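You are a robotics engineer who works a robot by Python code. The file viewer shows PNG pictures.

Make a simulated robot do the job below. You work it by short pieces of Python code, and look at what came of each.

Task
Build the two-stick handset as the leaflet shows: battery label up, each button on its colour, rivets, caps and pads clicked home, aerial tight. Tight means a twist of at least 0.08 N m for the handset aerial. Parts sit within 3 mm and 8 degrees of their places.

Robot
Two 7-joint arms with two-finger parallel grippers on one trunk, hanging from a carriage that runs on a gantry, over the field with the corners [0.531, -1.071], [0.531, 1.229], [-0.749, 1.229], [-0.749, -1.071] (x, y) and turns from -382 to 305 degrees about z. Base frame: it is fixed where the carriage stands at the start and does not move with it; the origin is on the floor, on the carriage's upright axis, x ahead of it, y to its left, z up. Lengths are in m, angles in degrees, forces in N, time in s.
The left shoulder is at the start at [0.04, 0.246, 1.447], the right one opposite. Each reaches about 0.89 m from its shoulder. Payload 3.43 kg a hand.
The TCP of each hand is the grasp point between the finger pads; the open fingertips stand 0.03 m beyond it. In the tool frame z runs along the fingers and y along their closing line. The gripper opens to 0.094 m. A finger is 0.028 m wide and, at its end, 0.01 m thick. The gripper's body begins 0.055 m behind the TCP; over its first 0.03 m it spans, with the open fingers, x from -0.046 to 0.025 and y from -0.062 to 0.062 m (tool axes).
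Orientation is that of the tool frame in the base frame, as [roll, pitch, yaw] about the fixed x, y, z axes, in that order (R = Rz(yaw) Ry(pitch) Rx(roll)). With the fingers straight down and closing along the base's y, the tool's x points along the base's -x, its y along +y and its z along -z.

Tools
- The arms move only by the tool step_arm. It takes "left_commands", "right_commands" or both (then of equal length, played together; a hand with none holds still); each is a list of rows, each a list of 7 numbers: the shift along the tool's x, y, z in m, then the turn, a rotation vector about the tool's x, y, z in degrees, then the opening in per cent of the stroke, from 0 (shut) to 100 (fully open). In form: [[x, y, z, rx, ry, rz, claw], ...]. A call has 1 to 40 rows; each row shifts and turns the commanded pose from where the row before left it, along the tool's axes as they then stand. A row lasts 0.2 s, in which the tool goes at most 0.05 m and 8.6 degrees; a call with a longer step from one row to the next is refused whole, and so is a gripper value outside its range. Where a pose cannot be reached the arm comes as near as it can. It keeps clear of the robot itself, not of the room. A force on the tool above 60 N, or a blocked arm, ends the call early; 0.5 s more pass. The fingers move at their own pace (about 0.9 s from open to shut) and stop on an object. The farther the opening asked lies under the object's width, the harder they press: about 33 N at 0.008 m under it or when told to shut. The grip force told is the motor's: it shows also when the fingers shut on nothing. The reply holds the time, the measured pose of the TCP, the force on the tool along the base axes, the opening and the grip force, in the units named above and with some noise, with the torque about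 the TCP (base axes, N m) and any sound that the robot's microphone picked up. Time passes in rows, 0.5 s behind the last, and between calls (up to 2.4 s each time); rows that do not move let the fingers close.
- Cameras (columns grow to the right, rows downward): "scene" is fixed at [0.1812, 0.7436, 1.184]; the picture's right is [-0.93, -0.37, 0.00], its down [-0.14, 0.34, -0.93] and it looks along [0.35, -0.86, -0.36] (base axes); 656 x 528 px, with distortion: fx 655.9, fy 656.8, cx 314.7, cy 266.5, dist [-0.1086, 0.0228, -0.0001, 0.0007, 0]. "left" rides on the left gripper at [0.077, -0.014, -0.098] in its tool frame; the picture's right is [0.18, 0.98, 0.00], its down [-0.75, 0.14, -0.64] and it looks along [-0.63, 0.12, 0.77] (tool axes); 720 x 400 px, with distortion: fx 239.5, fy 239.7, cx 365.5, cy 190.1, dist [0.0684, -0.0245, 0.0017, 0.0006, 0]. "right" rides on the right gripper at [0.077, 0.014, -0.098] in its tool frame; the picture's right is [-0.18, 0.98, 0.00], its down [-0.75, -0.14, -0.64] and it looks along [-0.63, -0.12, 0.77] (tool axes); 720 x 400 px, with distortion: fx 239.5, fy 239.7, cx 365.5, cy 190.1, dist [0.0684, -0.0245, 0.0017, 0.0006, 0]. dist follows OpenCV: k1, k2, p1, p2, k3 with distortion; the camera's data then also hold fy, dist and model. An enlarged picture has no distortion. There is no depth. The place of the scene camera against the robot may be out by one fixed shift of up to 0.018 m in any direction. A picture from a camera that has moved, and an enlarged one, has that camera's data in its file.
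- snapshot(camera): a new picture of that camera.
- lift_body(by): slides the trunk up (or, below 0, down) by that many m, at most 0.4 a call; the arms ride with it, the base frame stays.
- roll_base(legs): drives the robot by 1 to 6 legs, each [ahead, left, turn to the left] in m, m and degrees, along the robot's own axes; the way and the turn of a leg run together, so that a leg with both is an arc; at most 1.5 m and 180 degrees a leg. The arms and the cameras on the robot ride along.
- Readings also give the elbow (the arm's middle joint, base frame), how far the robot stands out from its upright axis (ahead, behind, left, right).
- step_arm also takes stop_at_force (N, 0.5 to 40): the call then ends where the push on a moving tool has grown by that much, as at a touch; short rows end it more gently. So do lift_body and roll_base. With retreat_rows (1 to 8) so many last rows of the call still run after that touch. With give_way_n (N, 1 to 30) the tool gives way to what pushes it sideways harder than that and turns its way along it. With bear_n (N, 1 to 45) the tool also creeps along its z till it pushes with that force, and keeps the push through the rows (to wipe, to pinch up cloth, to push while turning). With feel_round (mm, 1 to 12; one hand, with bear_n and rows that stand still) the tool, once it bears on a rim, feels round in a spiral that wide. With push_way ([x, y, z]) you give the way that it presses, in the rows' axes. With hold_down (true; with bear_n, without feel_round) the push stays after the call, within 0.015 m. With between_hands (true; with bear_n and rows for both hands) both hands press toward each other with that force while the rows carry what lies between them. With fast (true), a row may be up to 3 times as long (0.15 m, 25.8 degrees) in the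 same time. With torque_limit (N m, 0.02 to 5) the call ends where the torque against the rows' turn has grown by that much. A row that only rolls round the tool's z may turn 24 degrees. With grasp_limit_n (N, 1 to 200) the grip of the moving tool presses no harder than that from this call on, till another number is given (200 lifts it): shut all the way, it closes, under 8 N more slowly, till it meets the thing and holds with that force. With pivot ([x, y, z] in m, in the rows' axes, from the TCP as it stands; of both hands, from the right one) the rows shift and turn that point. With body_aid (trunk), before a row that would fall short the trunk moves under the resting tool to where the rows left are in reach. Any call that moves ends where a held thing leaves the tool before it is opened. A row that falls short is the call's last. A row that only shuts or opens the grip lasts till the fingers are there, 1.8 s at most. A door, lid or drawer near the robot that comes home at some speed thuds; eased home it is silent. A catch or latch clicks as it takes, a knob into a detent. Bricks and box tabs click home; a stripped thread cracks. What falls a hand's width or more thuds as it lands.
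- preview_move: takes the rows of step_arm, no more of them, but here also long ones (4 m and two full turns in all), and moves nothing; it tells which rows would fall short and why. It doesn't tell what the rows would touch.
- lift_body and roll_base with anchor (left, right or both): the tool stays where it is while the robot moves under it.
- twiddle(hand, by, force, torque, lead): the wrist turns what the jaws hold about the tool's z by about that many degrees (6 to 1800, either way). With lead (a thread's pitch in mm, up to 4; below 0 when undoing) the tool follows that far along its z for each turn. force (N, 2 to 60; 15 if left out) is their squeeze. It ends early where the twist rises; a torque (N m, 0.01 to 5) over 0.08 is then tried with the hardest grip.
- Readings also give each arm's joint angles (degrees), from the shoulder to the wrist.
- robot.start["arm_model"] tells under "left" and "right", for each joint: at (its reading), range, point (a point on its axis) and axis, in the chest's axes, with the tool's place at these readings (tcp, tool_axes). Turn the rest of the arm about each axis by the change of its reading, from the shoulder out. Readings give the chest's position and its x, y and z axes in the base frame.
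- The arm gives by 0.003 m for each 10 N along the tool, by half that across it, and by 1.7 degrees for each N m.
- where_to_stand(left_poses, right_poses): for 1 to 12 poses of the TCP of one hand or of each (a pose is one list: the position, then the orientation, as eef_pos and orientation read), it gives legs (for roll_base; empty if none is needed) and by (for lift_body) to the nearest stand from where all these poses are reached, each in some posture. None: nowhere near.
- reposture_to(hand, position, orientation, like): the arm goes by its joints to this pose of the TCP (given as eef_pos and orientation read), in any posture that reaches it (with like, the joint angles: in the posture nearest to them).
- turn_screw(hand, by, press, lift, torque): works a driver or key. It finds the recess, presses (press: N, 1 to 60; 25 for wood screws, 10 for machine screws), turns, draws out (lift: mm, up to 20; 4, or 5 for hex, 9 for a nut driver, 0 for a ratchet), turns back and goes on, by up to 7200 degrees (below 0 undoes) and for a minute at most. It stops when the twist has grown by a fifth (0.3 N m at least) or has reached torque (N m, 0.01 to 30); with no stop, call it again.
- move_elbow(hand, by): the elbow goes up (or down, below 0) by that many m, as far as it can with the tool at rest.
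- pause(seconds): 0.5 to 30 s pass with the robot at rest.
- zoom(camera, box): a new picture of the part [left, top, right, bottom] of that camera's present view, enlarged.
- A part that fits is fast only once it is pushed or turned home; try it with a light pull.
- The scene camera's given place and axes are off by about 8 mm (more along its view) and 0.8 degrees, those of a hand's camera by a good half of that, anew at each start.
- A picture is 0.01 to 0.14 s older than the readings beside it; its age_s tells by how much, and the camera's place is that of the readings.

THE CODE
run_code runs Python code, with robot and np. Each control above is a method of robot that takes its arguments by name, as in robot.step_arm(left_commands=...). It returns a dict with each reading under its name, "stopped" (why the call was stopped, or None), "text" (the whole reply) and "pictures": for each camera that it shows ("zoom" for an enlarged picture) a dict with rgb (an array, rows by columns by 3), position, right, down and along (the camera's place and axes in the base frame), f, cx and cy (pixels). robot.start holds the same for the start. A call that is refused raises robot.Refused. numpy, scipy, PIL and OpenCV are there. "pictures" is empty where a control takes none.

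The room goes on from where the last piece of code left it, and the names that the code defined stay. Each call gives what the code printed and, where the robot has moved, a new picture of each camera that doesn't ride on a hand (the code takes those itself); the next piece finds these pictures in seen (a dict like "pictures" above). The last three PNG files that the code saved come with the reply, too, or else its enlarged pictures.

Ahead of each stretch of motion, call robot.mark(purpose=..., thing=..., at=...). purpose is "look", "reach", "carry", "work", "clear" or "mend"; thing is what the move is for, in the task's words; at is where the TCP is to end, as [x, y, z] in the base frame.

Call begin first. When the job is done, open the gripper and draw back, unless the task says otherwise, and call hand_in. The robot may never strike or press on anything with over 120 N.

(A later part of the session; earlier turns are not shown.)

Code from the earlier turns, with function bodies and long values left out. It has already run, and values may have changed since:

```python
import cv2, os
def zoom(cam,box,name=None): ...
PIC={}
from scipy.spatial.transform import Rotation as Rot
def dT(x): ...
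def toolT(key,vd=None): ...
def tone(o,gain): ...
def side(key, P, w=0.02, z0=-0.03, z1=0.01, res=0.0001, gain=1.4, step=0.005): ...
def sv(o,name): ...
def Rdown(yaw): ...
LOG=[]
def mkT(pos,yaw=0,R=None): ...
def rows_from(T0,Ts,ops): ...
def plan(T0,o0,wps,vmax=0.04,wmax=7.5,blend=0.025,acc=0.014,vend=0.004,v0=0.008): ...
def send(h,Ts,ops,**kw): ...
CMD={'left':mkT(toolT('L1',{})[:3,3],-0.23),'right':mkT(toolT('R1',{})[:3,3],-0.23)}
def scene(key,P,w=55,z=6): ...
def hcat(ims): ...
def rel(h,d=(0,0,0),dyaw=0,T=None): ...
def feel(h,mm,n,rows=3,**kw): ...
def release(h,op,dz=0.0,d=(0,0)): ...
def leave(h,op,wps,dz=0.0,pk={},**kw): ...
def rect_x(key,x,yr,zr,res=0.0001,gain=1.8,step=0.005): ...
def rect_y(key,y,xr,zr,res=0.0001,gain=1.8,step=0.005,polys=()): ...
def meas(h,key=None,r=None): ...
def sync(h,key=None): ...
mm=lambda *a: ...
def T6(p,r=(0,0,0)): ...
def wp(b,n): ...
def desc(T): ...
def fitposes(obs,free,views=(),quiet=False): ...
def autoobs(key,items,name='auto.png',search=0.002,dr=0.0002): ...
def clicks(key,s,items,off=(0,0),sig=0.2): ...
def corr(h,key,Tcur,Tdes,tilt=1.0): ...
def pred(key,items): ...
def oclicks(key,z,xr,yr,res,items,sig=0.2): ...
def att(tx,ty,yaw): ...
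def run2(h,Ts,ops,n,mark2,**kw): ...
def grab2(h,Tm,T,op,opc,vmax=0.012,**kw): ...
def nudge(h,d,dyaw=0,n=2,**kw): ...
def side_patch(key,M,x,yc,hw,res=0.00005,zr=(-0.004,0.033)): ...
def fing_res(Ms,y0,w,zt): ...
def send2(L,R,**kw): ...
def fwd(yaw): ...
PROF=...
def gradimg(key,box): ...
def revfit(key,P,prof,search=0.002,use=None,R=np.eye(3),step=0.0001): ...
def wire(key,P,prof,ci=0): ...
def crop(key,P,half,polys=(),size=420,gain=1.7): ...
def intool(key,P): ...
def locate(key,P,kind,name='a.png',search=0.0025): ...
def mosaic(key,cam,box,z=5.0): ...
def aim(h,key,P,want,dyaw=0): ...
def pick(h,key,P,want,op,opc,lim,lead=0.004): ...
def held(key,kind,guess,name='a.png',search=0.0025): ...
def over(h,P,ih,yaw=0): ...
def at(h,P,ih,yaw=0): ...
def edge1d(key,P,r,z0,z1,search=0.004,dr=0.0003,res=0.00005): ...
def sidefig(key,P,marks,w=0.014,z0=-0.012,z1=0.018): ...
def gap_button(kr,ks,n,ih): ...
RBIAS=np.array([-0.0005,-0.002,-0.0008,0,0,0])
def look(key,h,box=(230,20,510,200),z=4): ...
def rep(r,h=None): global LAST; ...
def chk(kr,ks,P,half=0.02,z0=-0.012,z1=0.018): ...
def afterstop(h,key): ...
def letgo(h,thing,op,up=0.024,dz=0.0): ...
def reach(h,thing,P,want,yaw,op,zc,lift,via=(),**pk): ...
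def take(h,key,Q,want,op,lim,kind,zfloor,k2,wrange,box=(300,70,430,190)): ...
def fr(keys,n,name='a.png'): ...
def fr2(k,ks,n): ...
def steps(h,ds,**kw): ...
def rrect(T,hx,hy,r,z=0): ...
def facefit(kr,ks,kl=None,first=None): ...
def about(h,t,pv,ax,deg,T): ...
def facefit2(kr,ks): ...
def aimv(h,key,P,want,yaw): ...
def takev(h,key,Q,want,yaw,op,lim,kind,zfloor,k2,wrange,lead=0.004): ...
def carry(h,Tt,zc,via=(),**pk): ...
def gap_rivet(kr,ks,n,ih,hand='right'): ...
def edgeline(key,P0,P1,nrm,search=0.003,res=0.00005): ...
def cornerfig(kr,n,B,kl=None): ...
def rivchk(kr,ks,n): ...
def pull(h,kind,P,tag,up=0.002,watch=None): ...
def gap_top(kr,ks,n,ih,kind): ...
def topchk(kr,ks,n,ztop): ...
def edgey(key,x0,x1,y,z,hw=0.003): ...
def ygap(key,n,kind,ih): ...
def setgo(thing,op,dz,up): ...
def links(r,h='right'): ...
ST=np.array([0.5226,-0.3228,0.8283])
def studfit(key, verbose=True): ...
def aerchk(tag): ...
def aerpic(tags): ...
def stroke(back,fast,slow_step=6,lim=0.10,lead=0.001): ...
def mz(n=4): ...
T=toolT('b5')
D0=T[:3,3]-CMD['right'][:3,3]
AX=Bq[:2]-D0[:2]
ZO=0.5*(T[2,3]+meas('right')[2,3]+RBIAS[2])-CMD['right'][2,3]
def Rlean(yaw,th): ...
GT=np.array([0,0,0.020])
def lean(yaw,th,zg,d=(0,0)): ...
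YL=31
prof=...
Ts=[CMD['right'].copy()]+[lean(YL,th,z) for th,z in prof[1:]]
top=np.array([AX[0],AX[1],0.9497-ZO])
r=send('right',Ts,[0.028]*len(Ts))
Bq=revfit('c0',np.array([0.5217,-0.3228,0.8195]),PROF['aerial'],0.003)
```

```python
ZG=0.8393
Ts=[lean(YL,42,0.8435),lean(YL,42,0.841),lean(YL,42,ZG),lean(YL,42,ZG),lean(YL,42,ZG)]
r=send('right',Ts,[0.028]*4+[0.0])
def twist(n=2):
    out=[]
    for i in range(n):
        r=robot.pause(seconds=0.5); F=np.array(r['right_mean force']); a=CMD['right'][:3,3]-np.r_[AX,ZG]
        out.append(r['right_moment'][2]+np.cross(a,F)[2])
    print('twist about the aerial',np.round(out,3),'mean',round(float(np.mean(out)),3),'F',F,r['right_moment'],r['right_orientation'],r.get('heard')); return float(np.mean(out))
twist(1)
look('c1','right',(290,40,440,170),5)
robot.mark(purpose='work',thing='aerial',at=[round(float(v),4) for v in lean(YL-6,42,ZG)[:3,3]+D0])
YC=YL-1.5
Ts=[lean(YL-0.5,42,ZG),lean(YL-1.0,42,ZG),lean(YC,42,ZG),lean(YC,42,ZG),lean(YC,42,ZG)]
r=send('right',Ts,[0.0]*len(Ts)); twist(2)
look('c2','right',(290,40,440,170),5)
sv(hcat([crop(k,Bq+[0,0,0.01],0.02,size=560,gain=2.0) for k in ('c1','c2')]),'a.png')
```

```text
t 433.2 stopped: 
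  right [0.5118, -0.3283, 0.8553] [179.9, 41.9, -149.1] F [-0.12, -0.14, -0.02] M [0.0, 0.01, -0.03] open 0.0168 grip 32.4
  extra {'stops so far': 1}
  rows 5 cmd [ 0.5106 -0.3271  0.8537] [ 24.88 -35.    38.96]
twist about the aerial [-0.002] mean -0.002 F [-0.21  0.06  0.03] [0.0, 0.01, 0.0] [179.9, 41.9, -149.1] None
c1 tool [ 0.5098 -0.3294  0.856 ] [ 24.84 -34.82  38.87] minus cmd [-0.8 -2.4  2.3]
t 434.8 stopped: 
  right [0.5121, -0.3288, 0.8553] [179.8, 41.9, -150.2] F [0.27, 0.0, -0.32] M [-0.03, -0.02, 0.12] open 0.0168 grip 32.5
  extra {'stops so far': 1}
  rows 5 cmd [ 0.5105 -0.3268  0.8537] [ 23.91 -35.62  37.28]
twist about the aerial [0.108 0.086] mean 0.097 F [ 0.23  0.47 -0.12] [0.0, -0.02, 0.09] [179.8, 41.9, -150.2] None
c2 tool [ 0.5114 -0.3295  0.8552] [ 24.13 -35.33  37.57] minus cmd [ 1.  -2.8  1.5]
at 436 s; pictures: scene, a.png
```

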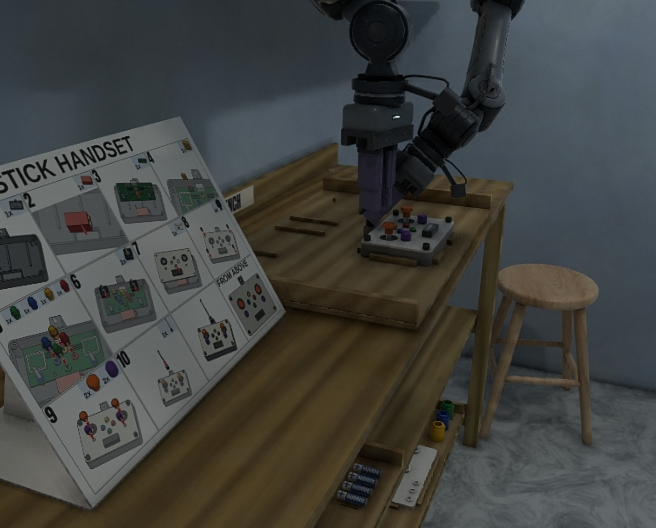

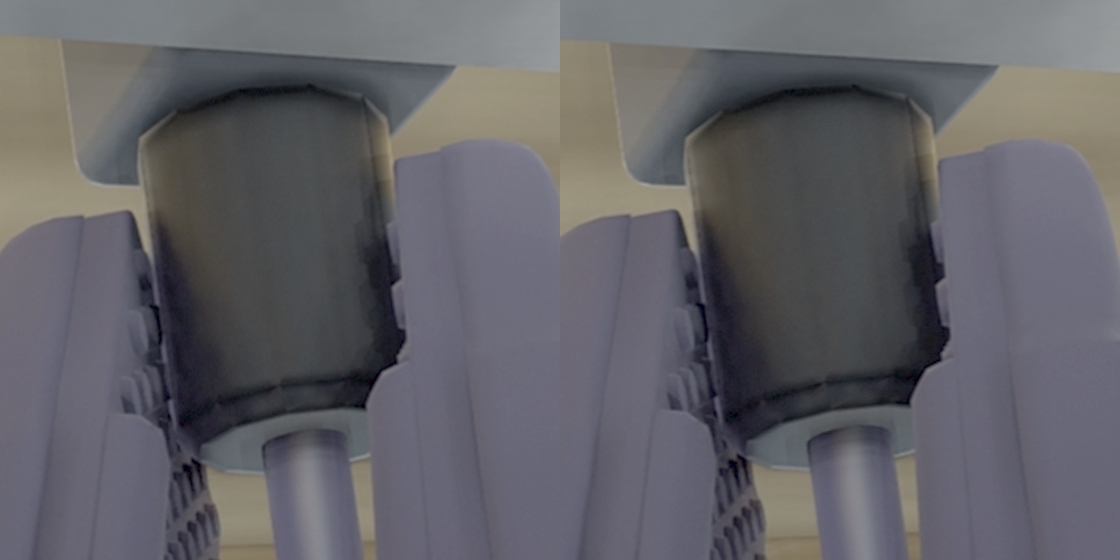

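```python
for i in range(3):
    Ts=[lean(YC-a,42,ZG) for a in (1.0,2.0,3.0,3.0,3.0)]; YC-=3.0
    r=send('right',Ts,[0.0]*len(Ts)); m0=r['right_moment'][2]; m=twist(2)
    if (2*m+m0)/3>=0.125 or r.get('heard'): break
look('c3','right',(290,40,440,170),5)
sv(hcat([crop(k,Bq+[0,0,0.01],0.02,size=440,gain=2.0) for k in ('c1','c2','c3')]),'a.png')
```

```text
t 436.9 stopped: 
  right [0.5117, -0.3282, 0.8553] [179.9, 42.0, -153.4] F [-0.3, 0.09, 0.85] M [0.0, 0.03, 0.14] open 0.0168 grip 33.3
  extra {'stops so far': 1}
  rows 5 cmd [ 0.5101 -0.3262  0.8537] [ 21.89 -36.79  33.86]
twist about the aerial [0.131 0.045] mean 0.088 F [-0.1  -0.48 -0.15] [0.0, 0.0, 0.04] [179.9, 42.0, -153.4] None
t 439.0 stopped: 
  right [0.5109, -0.3275, 0.8554] [179.7, 42.0, -156.3] F [-0.03, 1.34, 0.48] M [-0.03, -0.03, 0.17] open 0.0168 grip 32.8
  extra {'stops so far': 1}
  rows 5 cmd [ 0.5098 -0.3255  0.8537] [ 19.75 -37.85  30.33]
twist about the aerial [0.119 0.102] mean 0.111 F [-0.95  1.83 -0.01] [0.0, -0.06, 0.13] [179.7, 42.0, -156.3] None
c3 tool [ 0.5104 -0.3286  0.8555] [ 19.89 -37.57  30.37] minus cmd [ 0.6 -3.1  1.8]
at 440 s; pictures: scene, a.png
```

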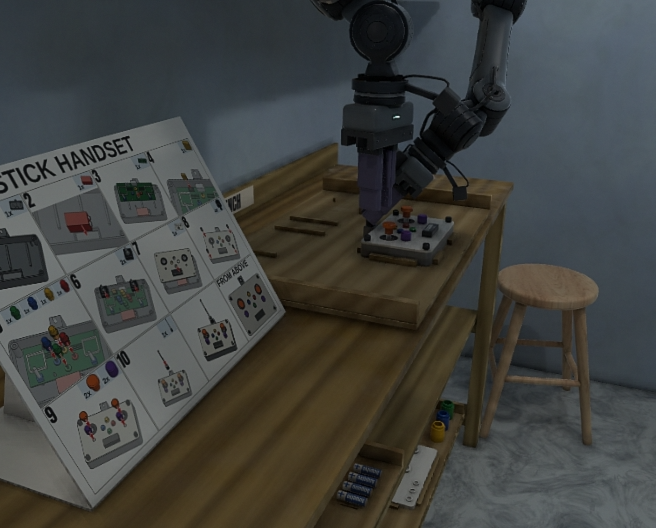

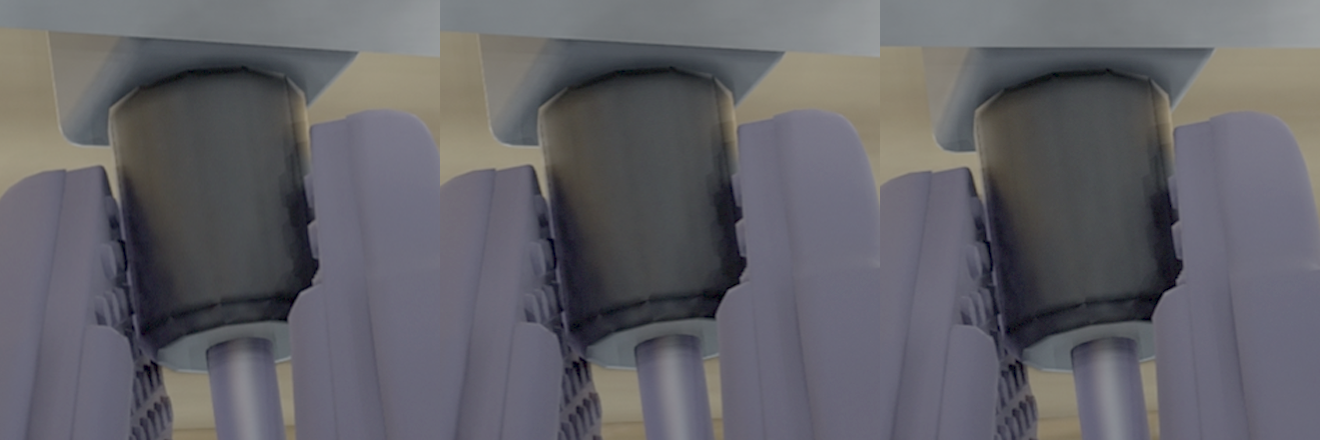

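```python
c=CMD['right']; Te=c.copy(); Te[:3,3]=c[:3,3]-0.115*c[:3,2]
robot.mark(purpose='clear',thing='aerial',at=[round(float(v),4) for v in Te[:3,3]+D0])
T1,o1=plan(c,0.032,[(Te,0.032)],v0=0.006,vmax=0.03)
Ts=[c.copy()]+T1; ops=[0.032]+o1
pv=robot.preview_move(right_commands=rows_from(c,Ts,ops))['text']; print(pv); assert 'every row is in reach' in pv
r=send('right',Ts,ops); print(r['right_joint angles'],r['right_elbow'])
look('Zl','left',(0,0,260,260),4); scene('Zs',[0.465,-0.3225,0.825],w=60); scene('Zs2',[0.49,-0.3225,0.87],w=100)
sv(tone(PIC['Zl']['rgb'],1.4)[::-1,::-1].copy(),'a.png'); sv(hcat([tone(PIC['Zs']['rgb'],1.7),tone(PIC['Zs2']['rgb'],1.7)]),'b.png')
sv(hcat([tone(zoom('scene',b)['rgb'],1.9) for b in ([205,255,300,345],[185,290,260,370])]),'c.png')
```

```text
every row is in reach
t 442.5 stopped: 
  right [0.4405, -0.3574, 0.9395] [179.8, 42.0, -156.4] F [-0.2, -0.3, 0.7] M [0.01, -0.02, 0.02] open 0.0317 grip 0.0
  extra {'stops so far': 1}
  rows 8 cmd [ 0.4393 -0.3562  0.9392] [ 19.75 -37.85  30.33]
[31.2, 49.0, -120.8, 121.8, 56.9, -46.6, 36.8] [0.3406, -0.707, 1.2314]
Zl tool [ 0.4284 -0.0525  0.9663] [  0.13  -0.02 -14.47] minus cmd [-1.6 -2.5  1.3]
at 443 s; pictures: scene, a.png, b.png, c.png
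```

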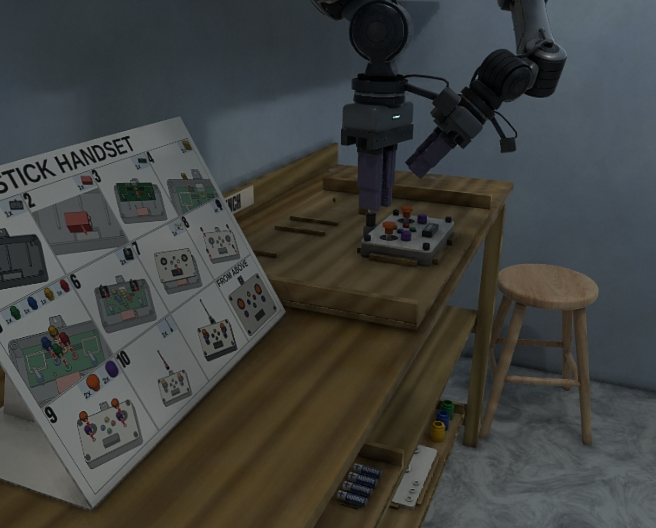

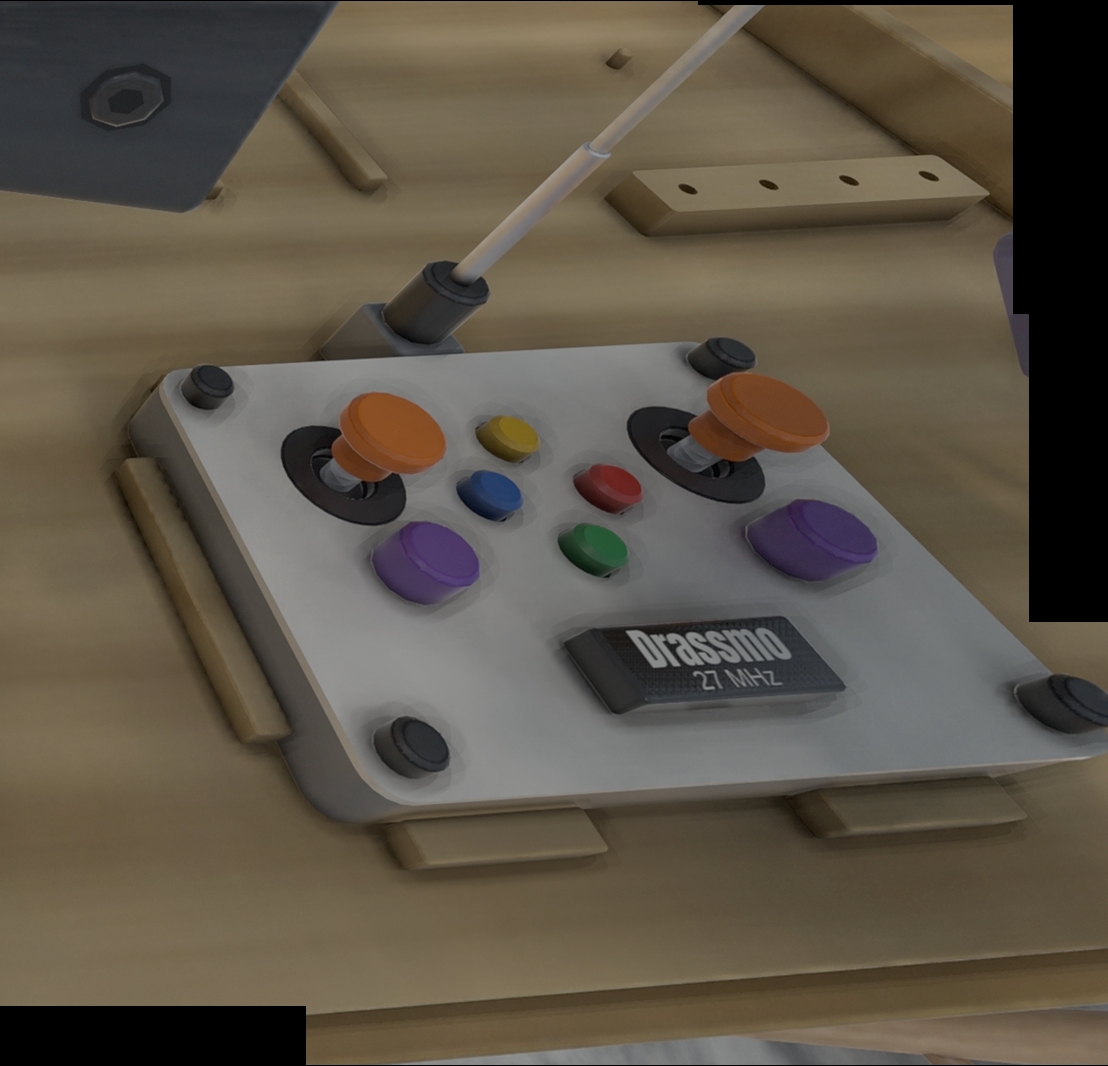

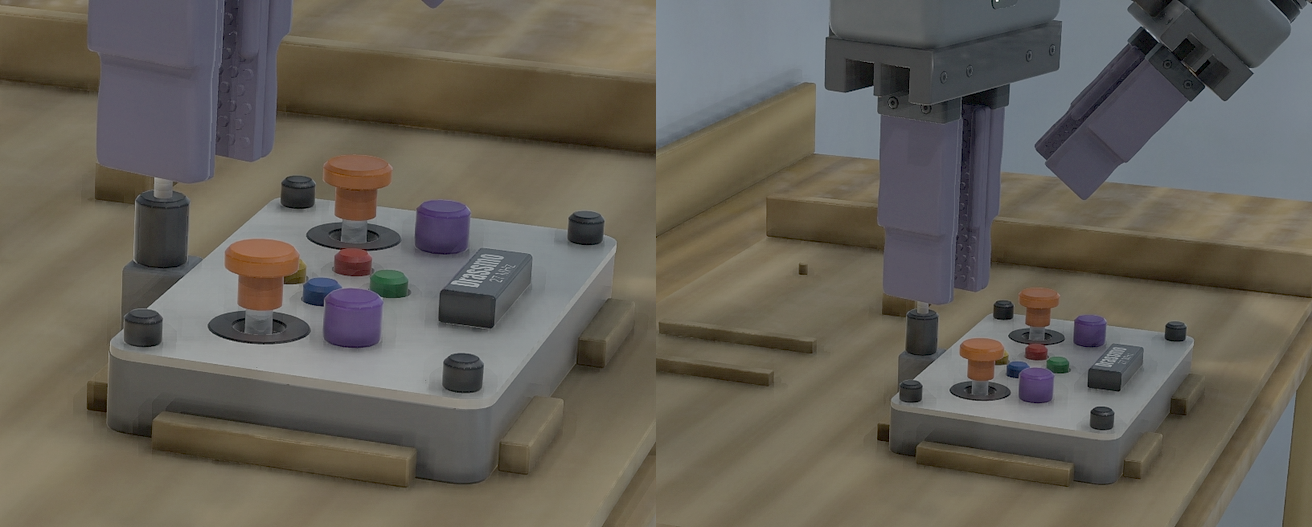

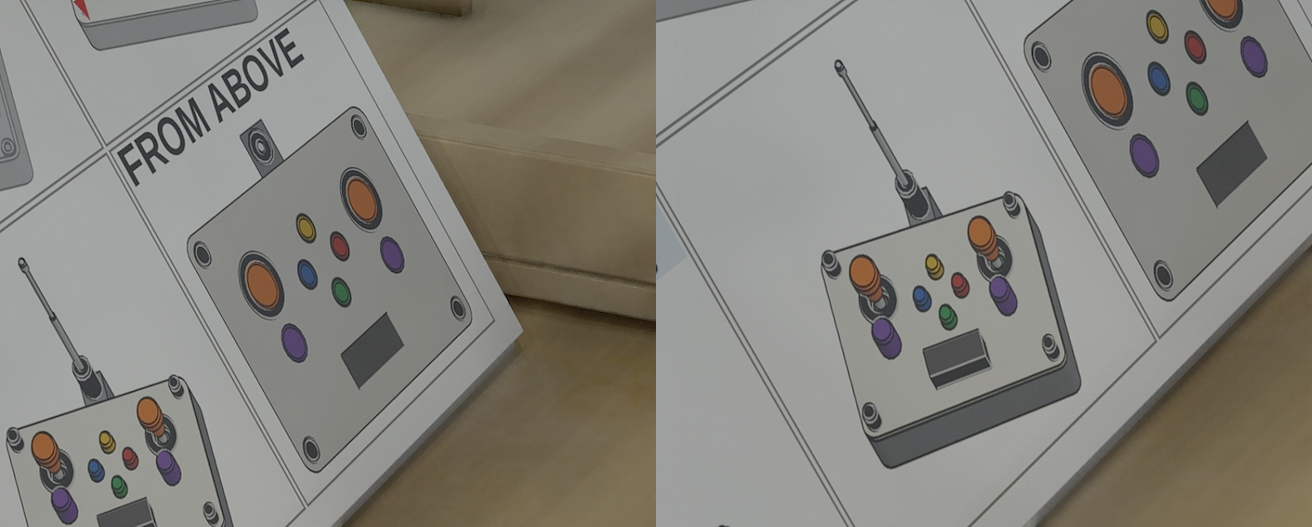

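```python
row=[side('Zs',wp('face',n),0.016,-0.006,0.031,res=0.0001,gain=1.9) for n in ('fSL','fSR','fTL','fTR')]
row2=[side('Zs',wp('face',n),0.012,-0.006,0.016,res=0.0001,gain=1.9) for n in ('F1','F2','F3','F4')]+[side('Zs',ST-[0,0,0.009],0.016,-0.006,0.016,res=0.0001,gain=1.9)]
a,b=hcat(row),hcat(row2); W=max(a.shape[1],b.shape[1]); pad=lambda i:np.hstack([i,np.zeros((i.shape[0],W-i.shape[1],3),np.uint8)])
sv(np.vstack([pad(a),pad(b)]),'a.png')
p=robot.snapshot(camera='scene')['pictures']['scene']['rgb']; s=robot.start['pictures']['scene']['rgb']
sv(hcat([tone(s,1.6),tone(p,1.6)]),'b.png')
sv(tone(cv2.resize(robot.snapshot(camera='right')['pictures']['right']['rgb'][::-1,::-1].copy(),None,fx=1.6,fy=1.6,interpolation=cv2.INTER_CUBIC),1.4),'c.png')
print([(r_['t'],r_['heard']) for r_ in LOG if r_.get('heard')])
```

```text
[(176.3, 'snap'), (189.5, 'snap'), (201.2, 'snap'), (216.1, 'snap'), (233.8, 'snap'), (250.3, 'snap'), (265.8, 'snap'), (281.6, 'snap')]
at 443 s; pictures: a.png, b.png, c.png
```

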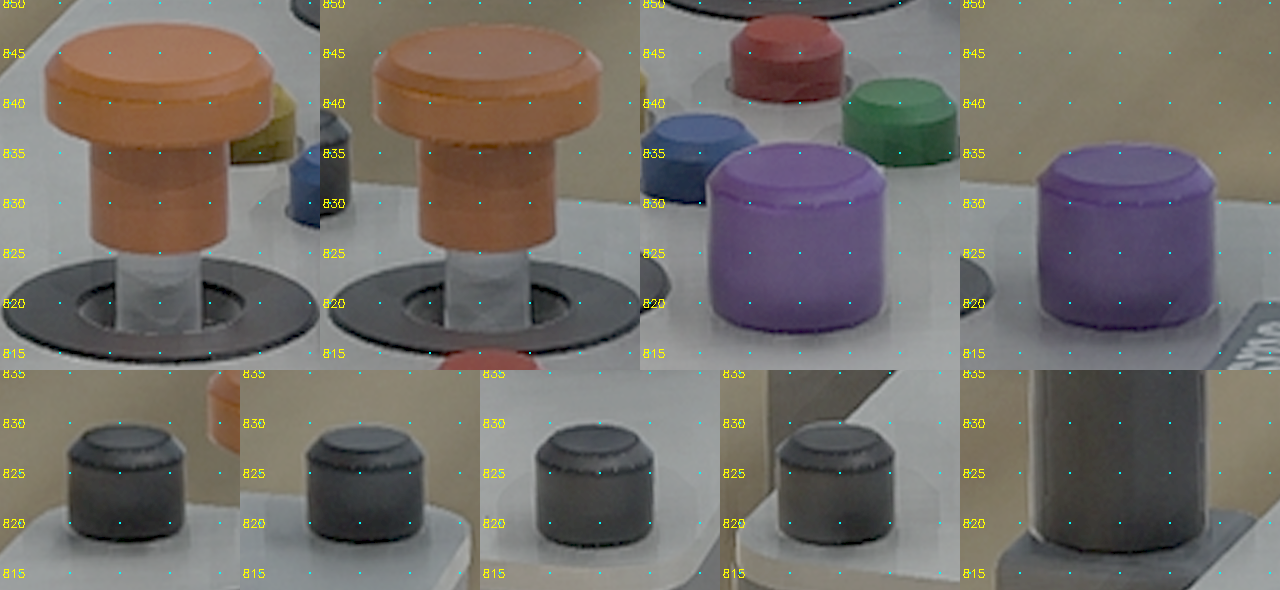

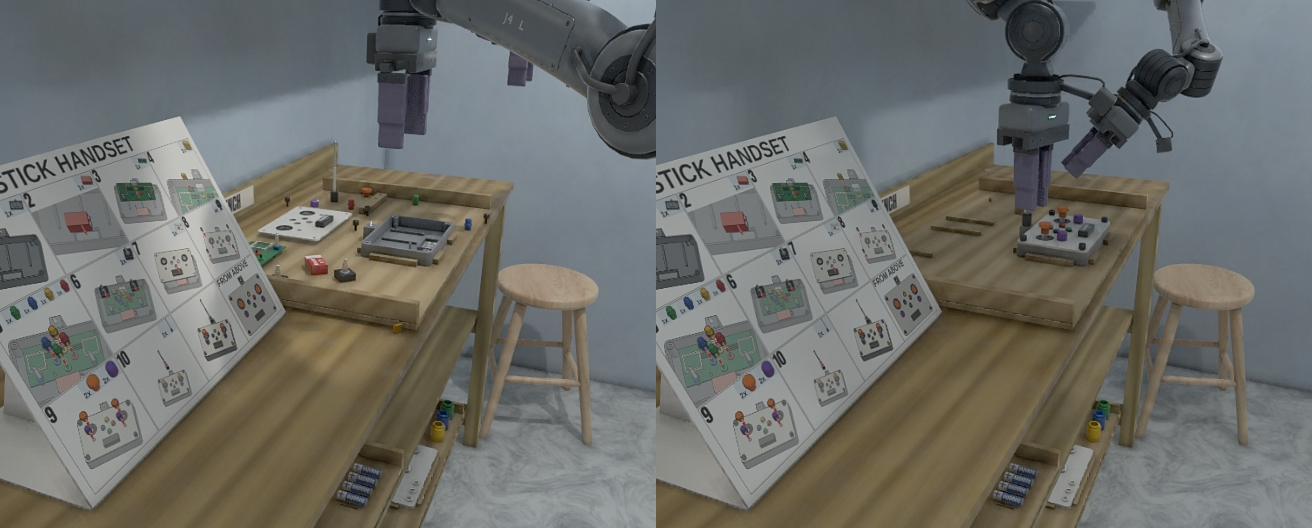

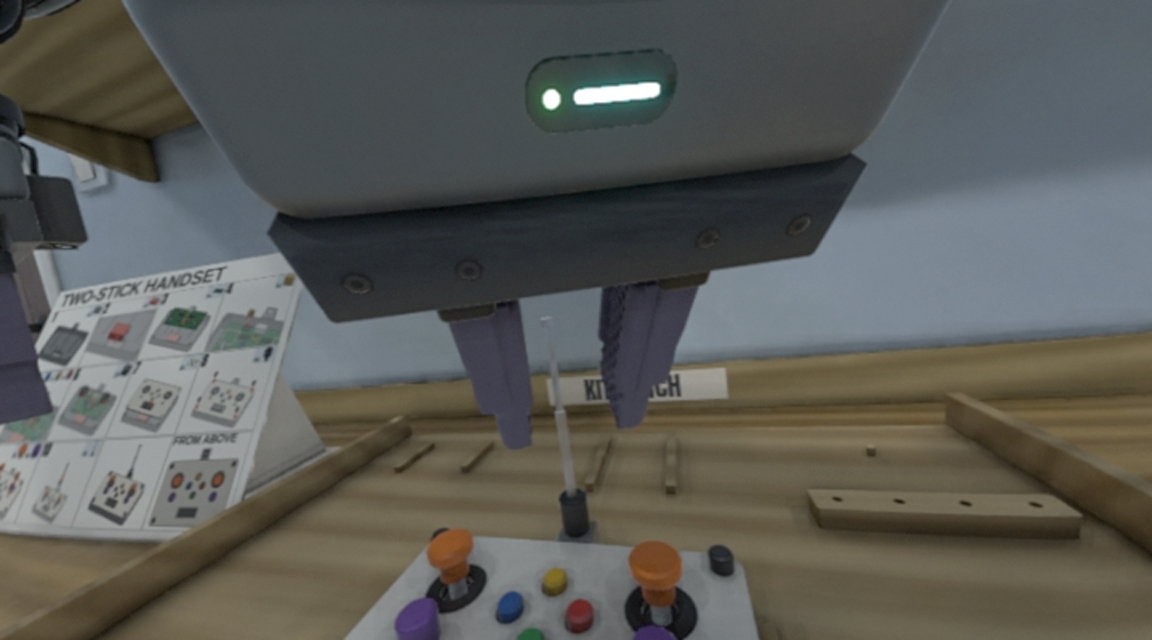

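Request:
hand_in()

```text
Handed in.
```

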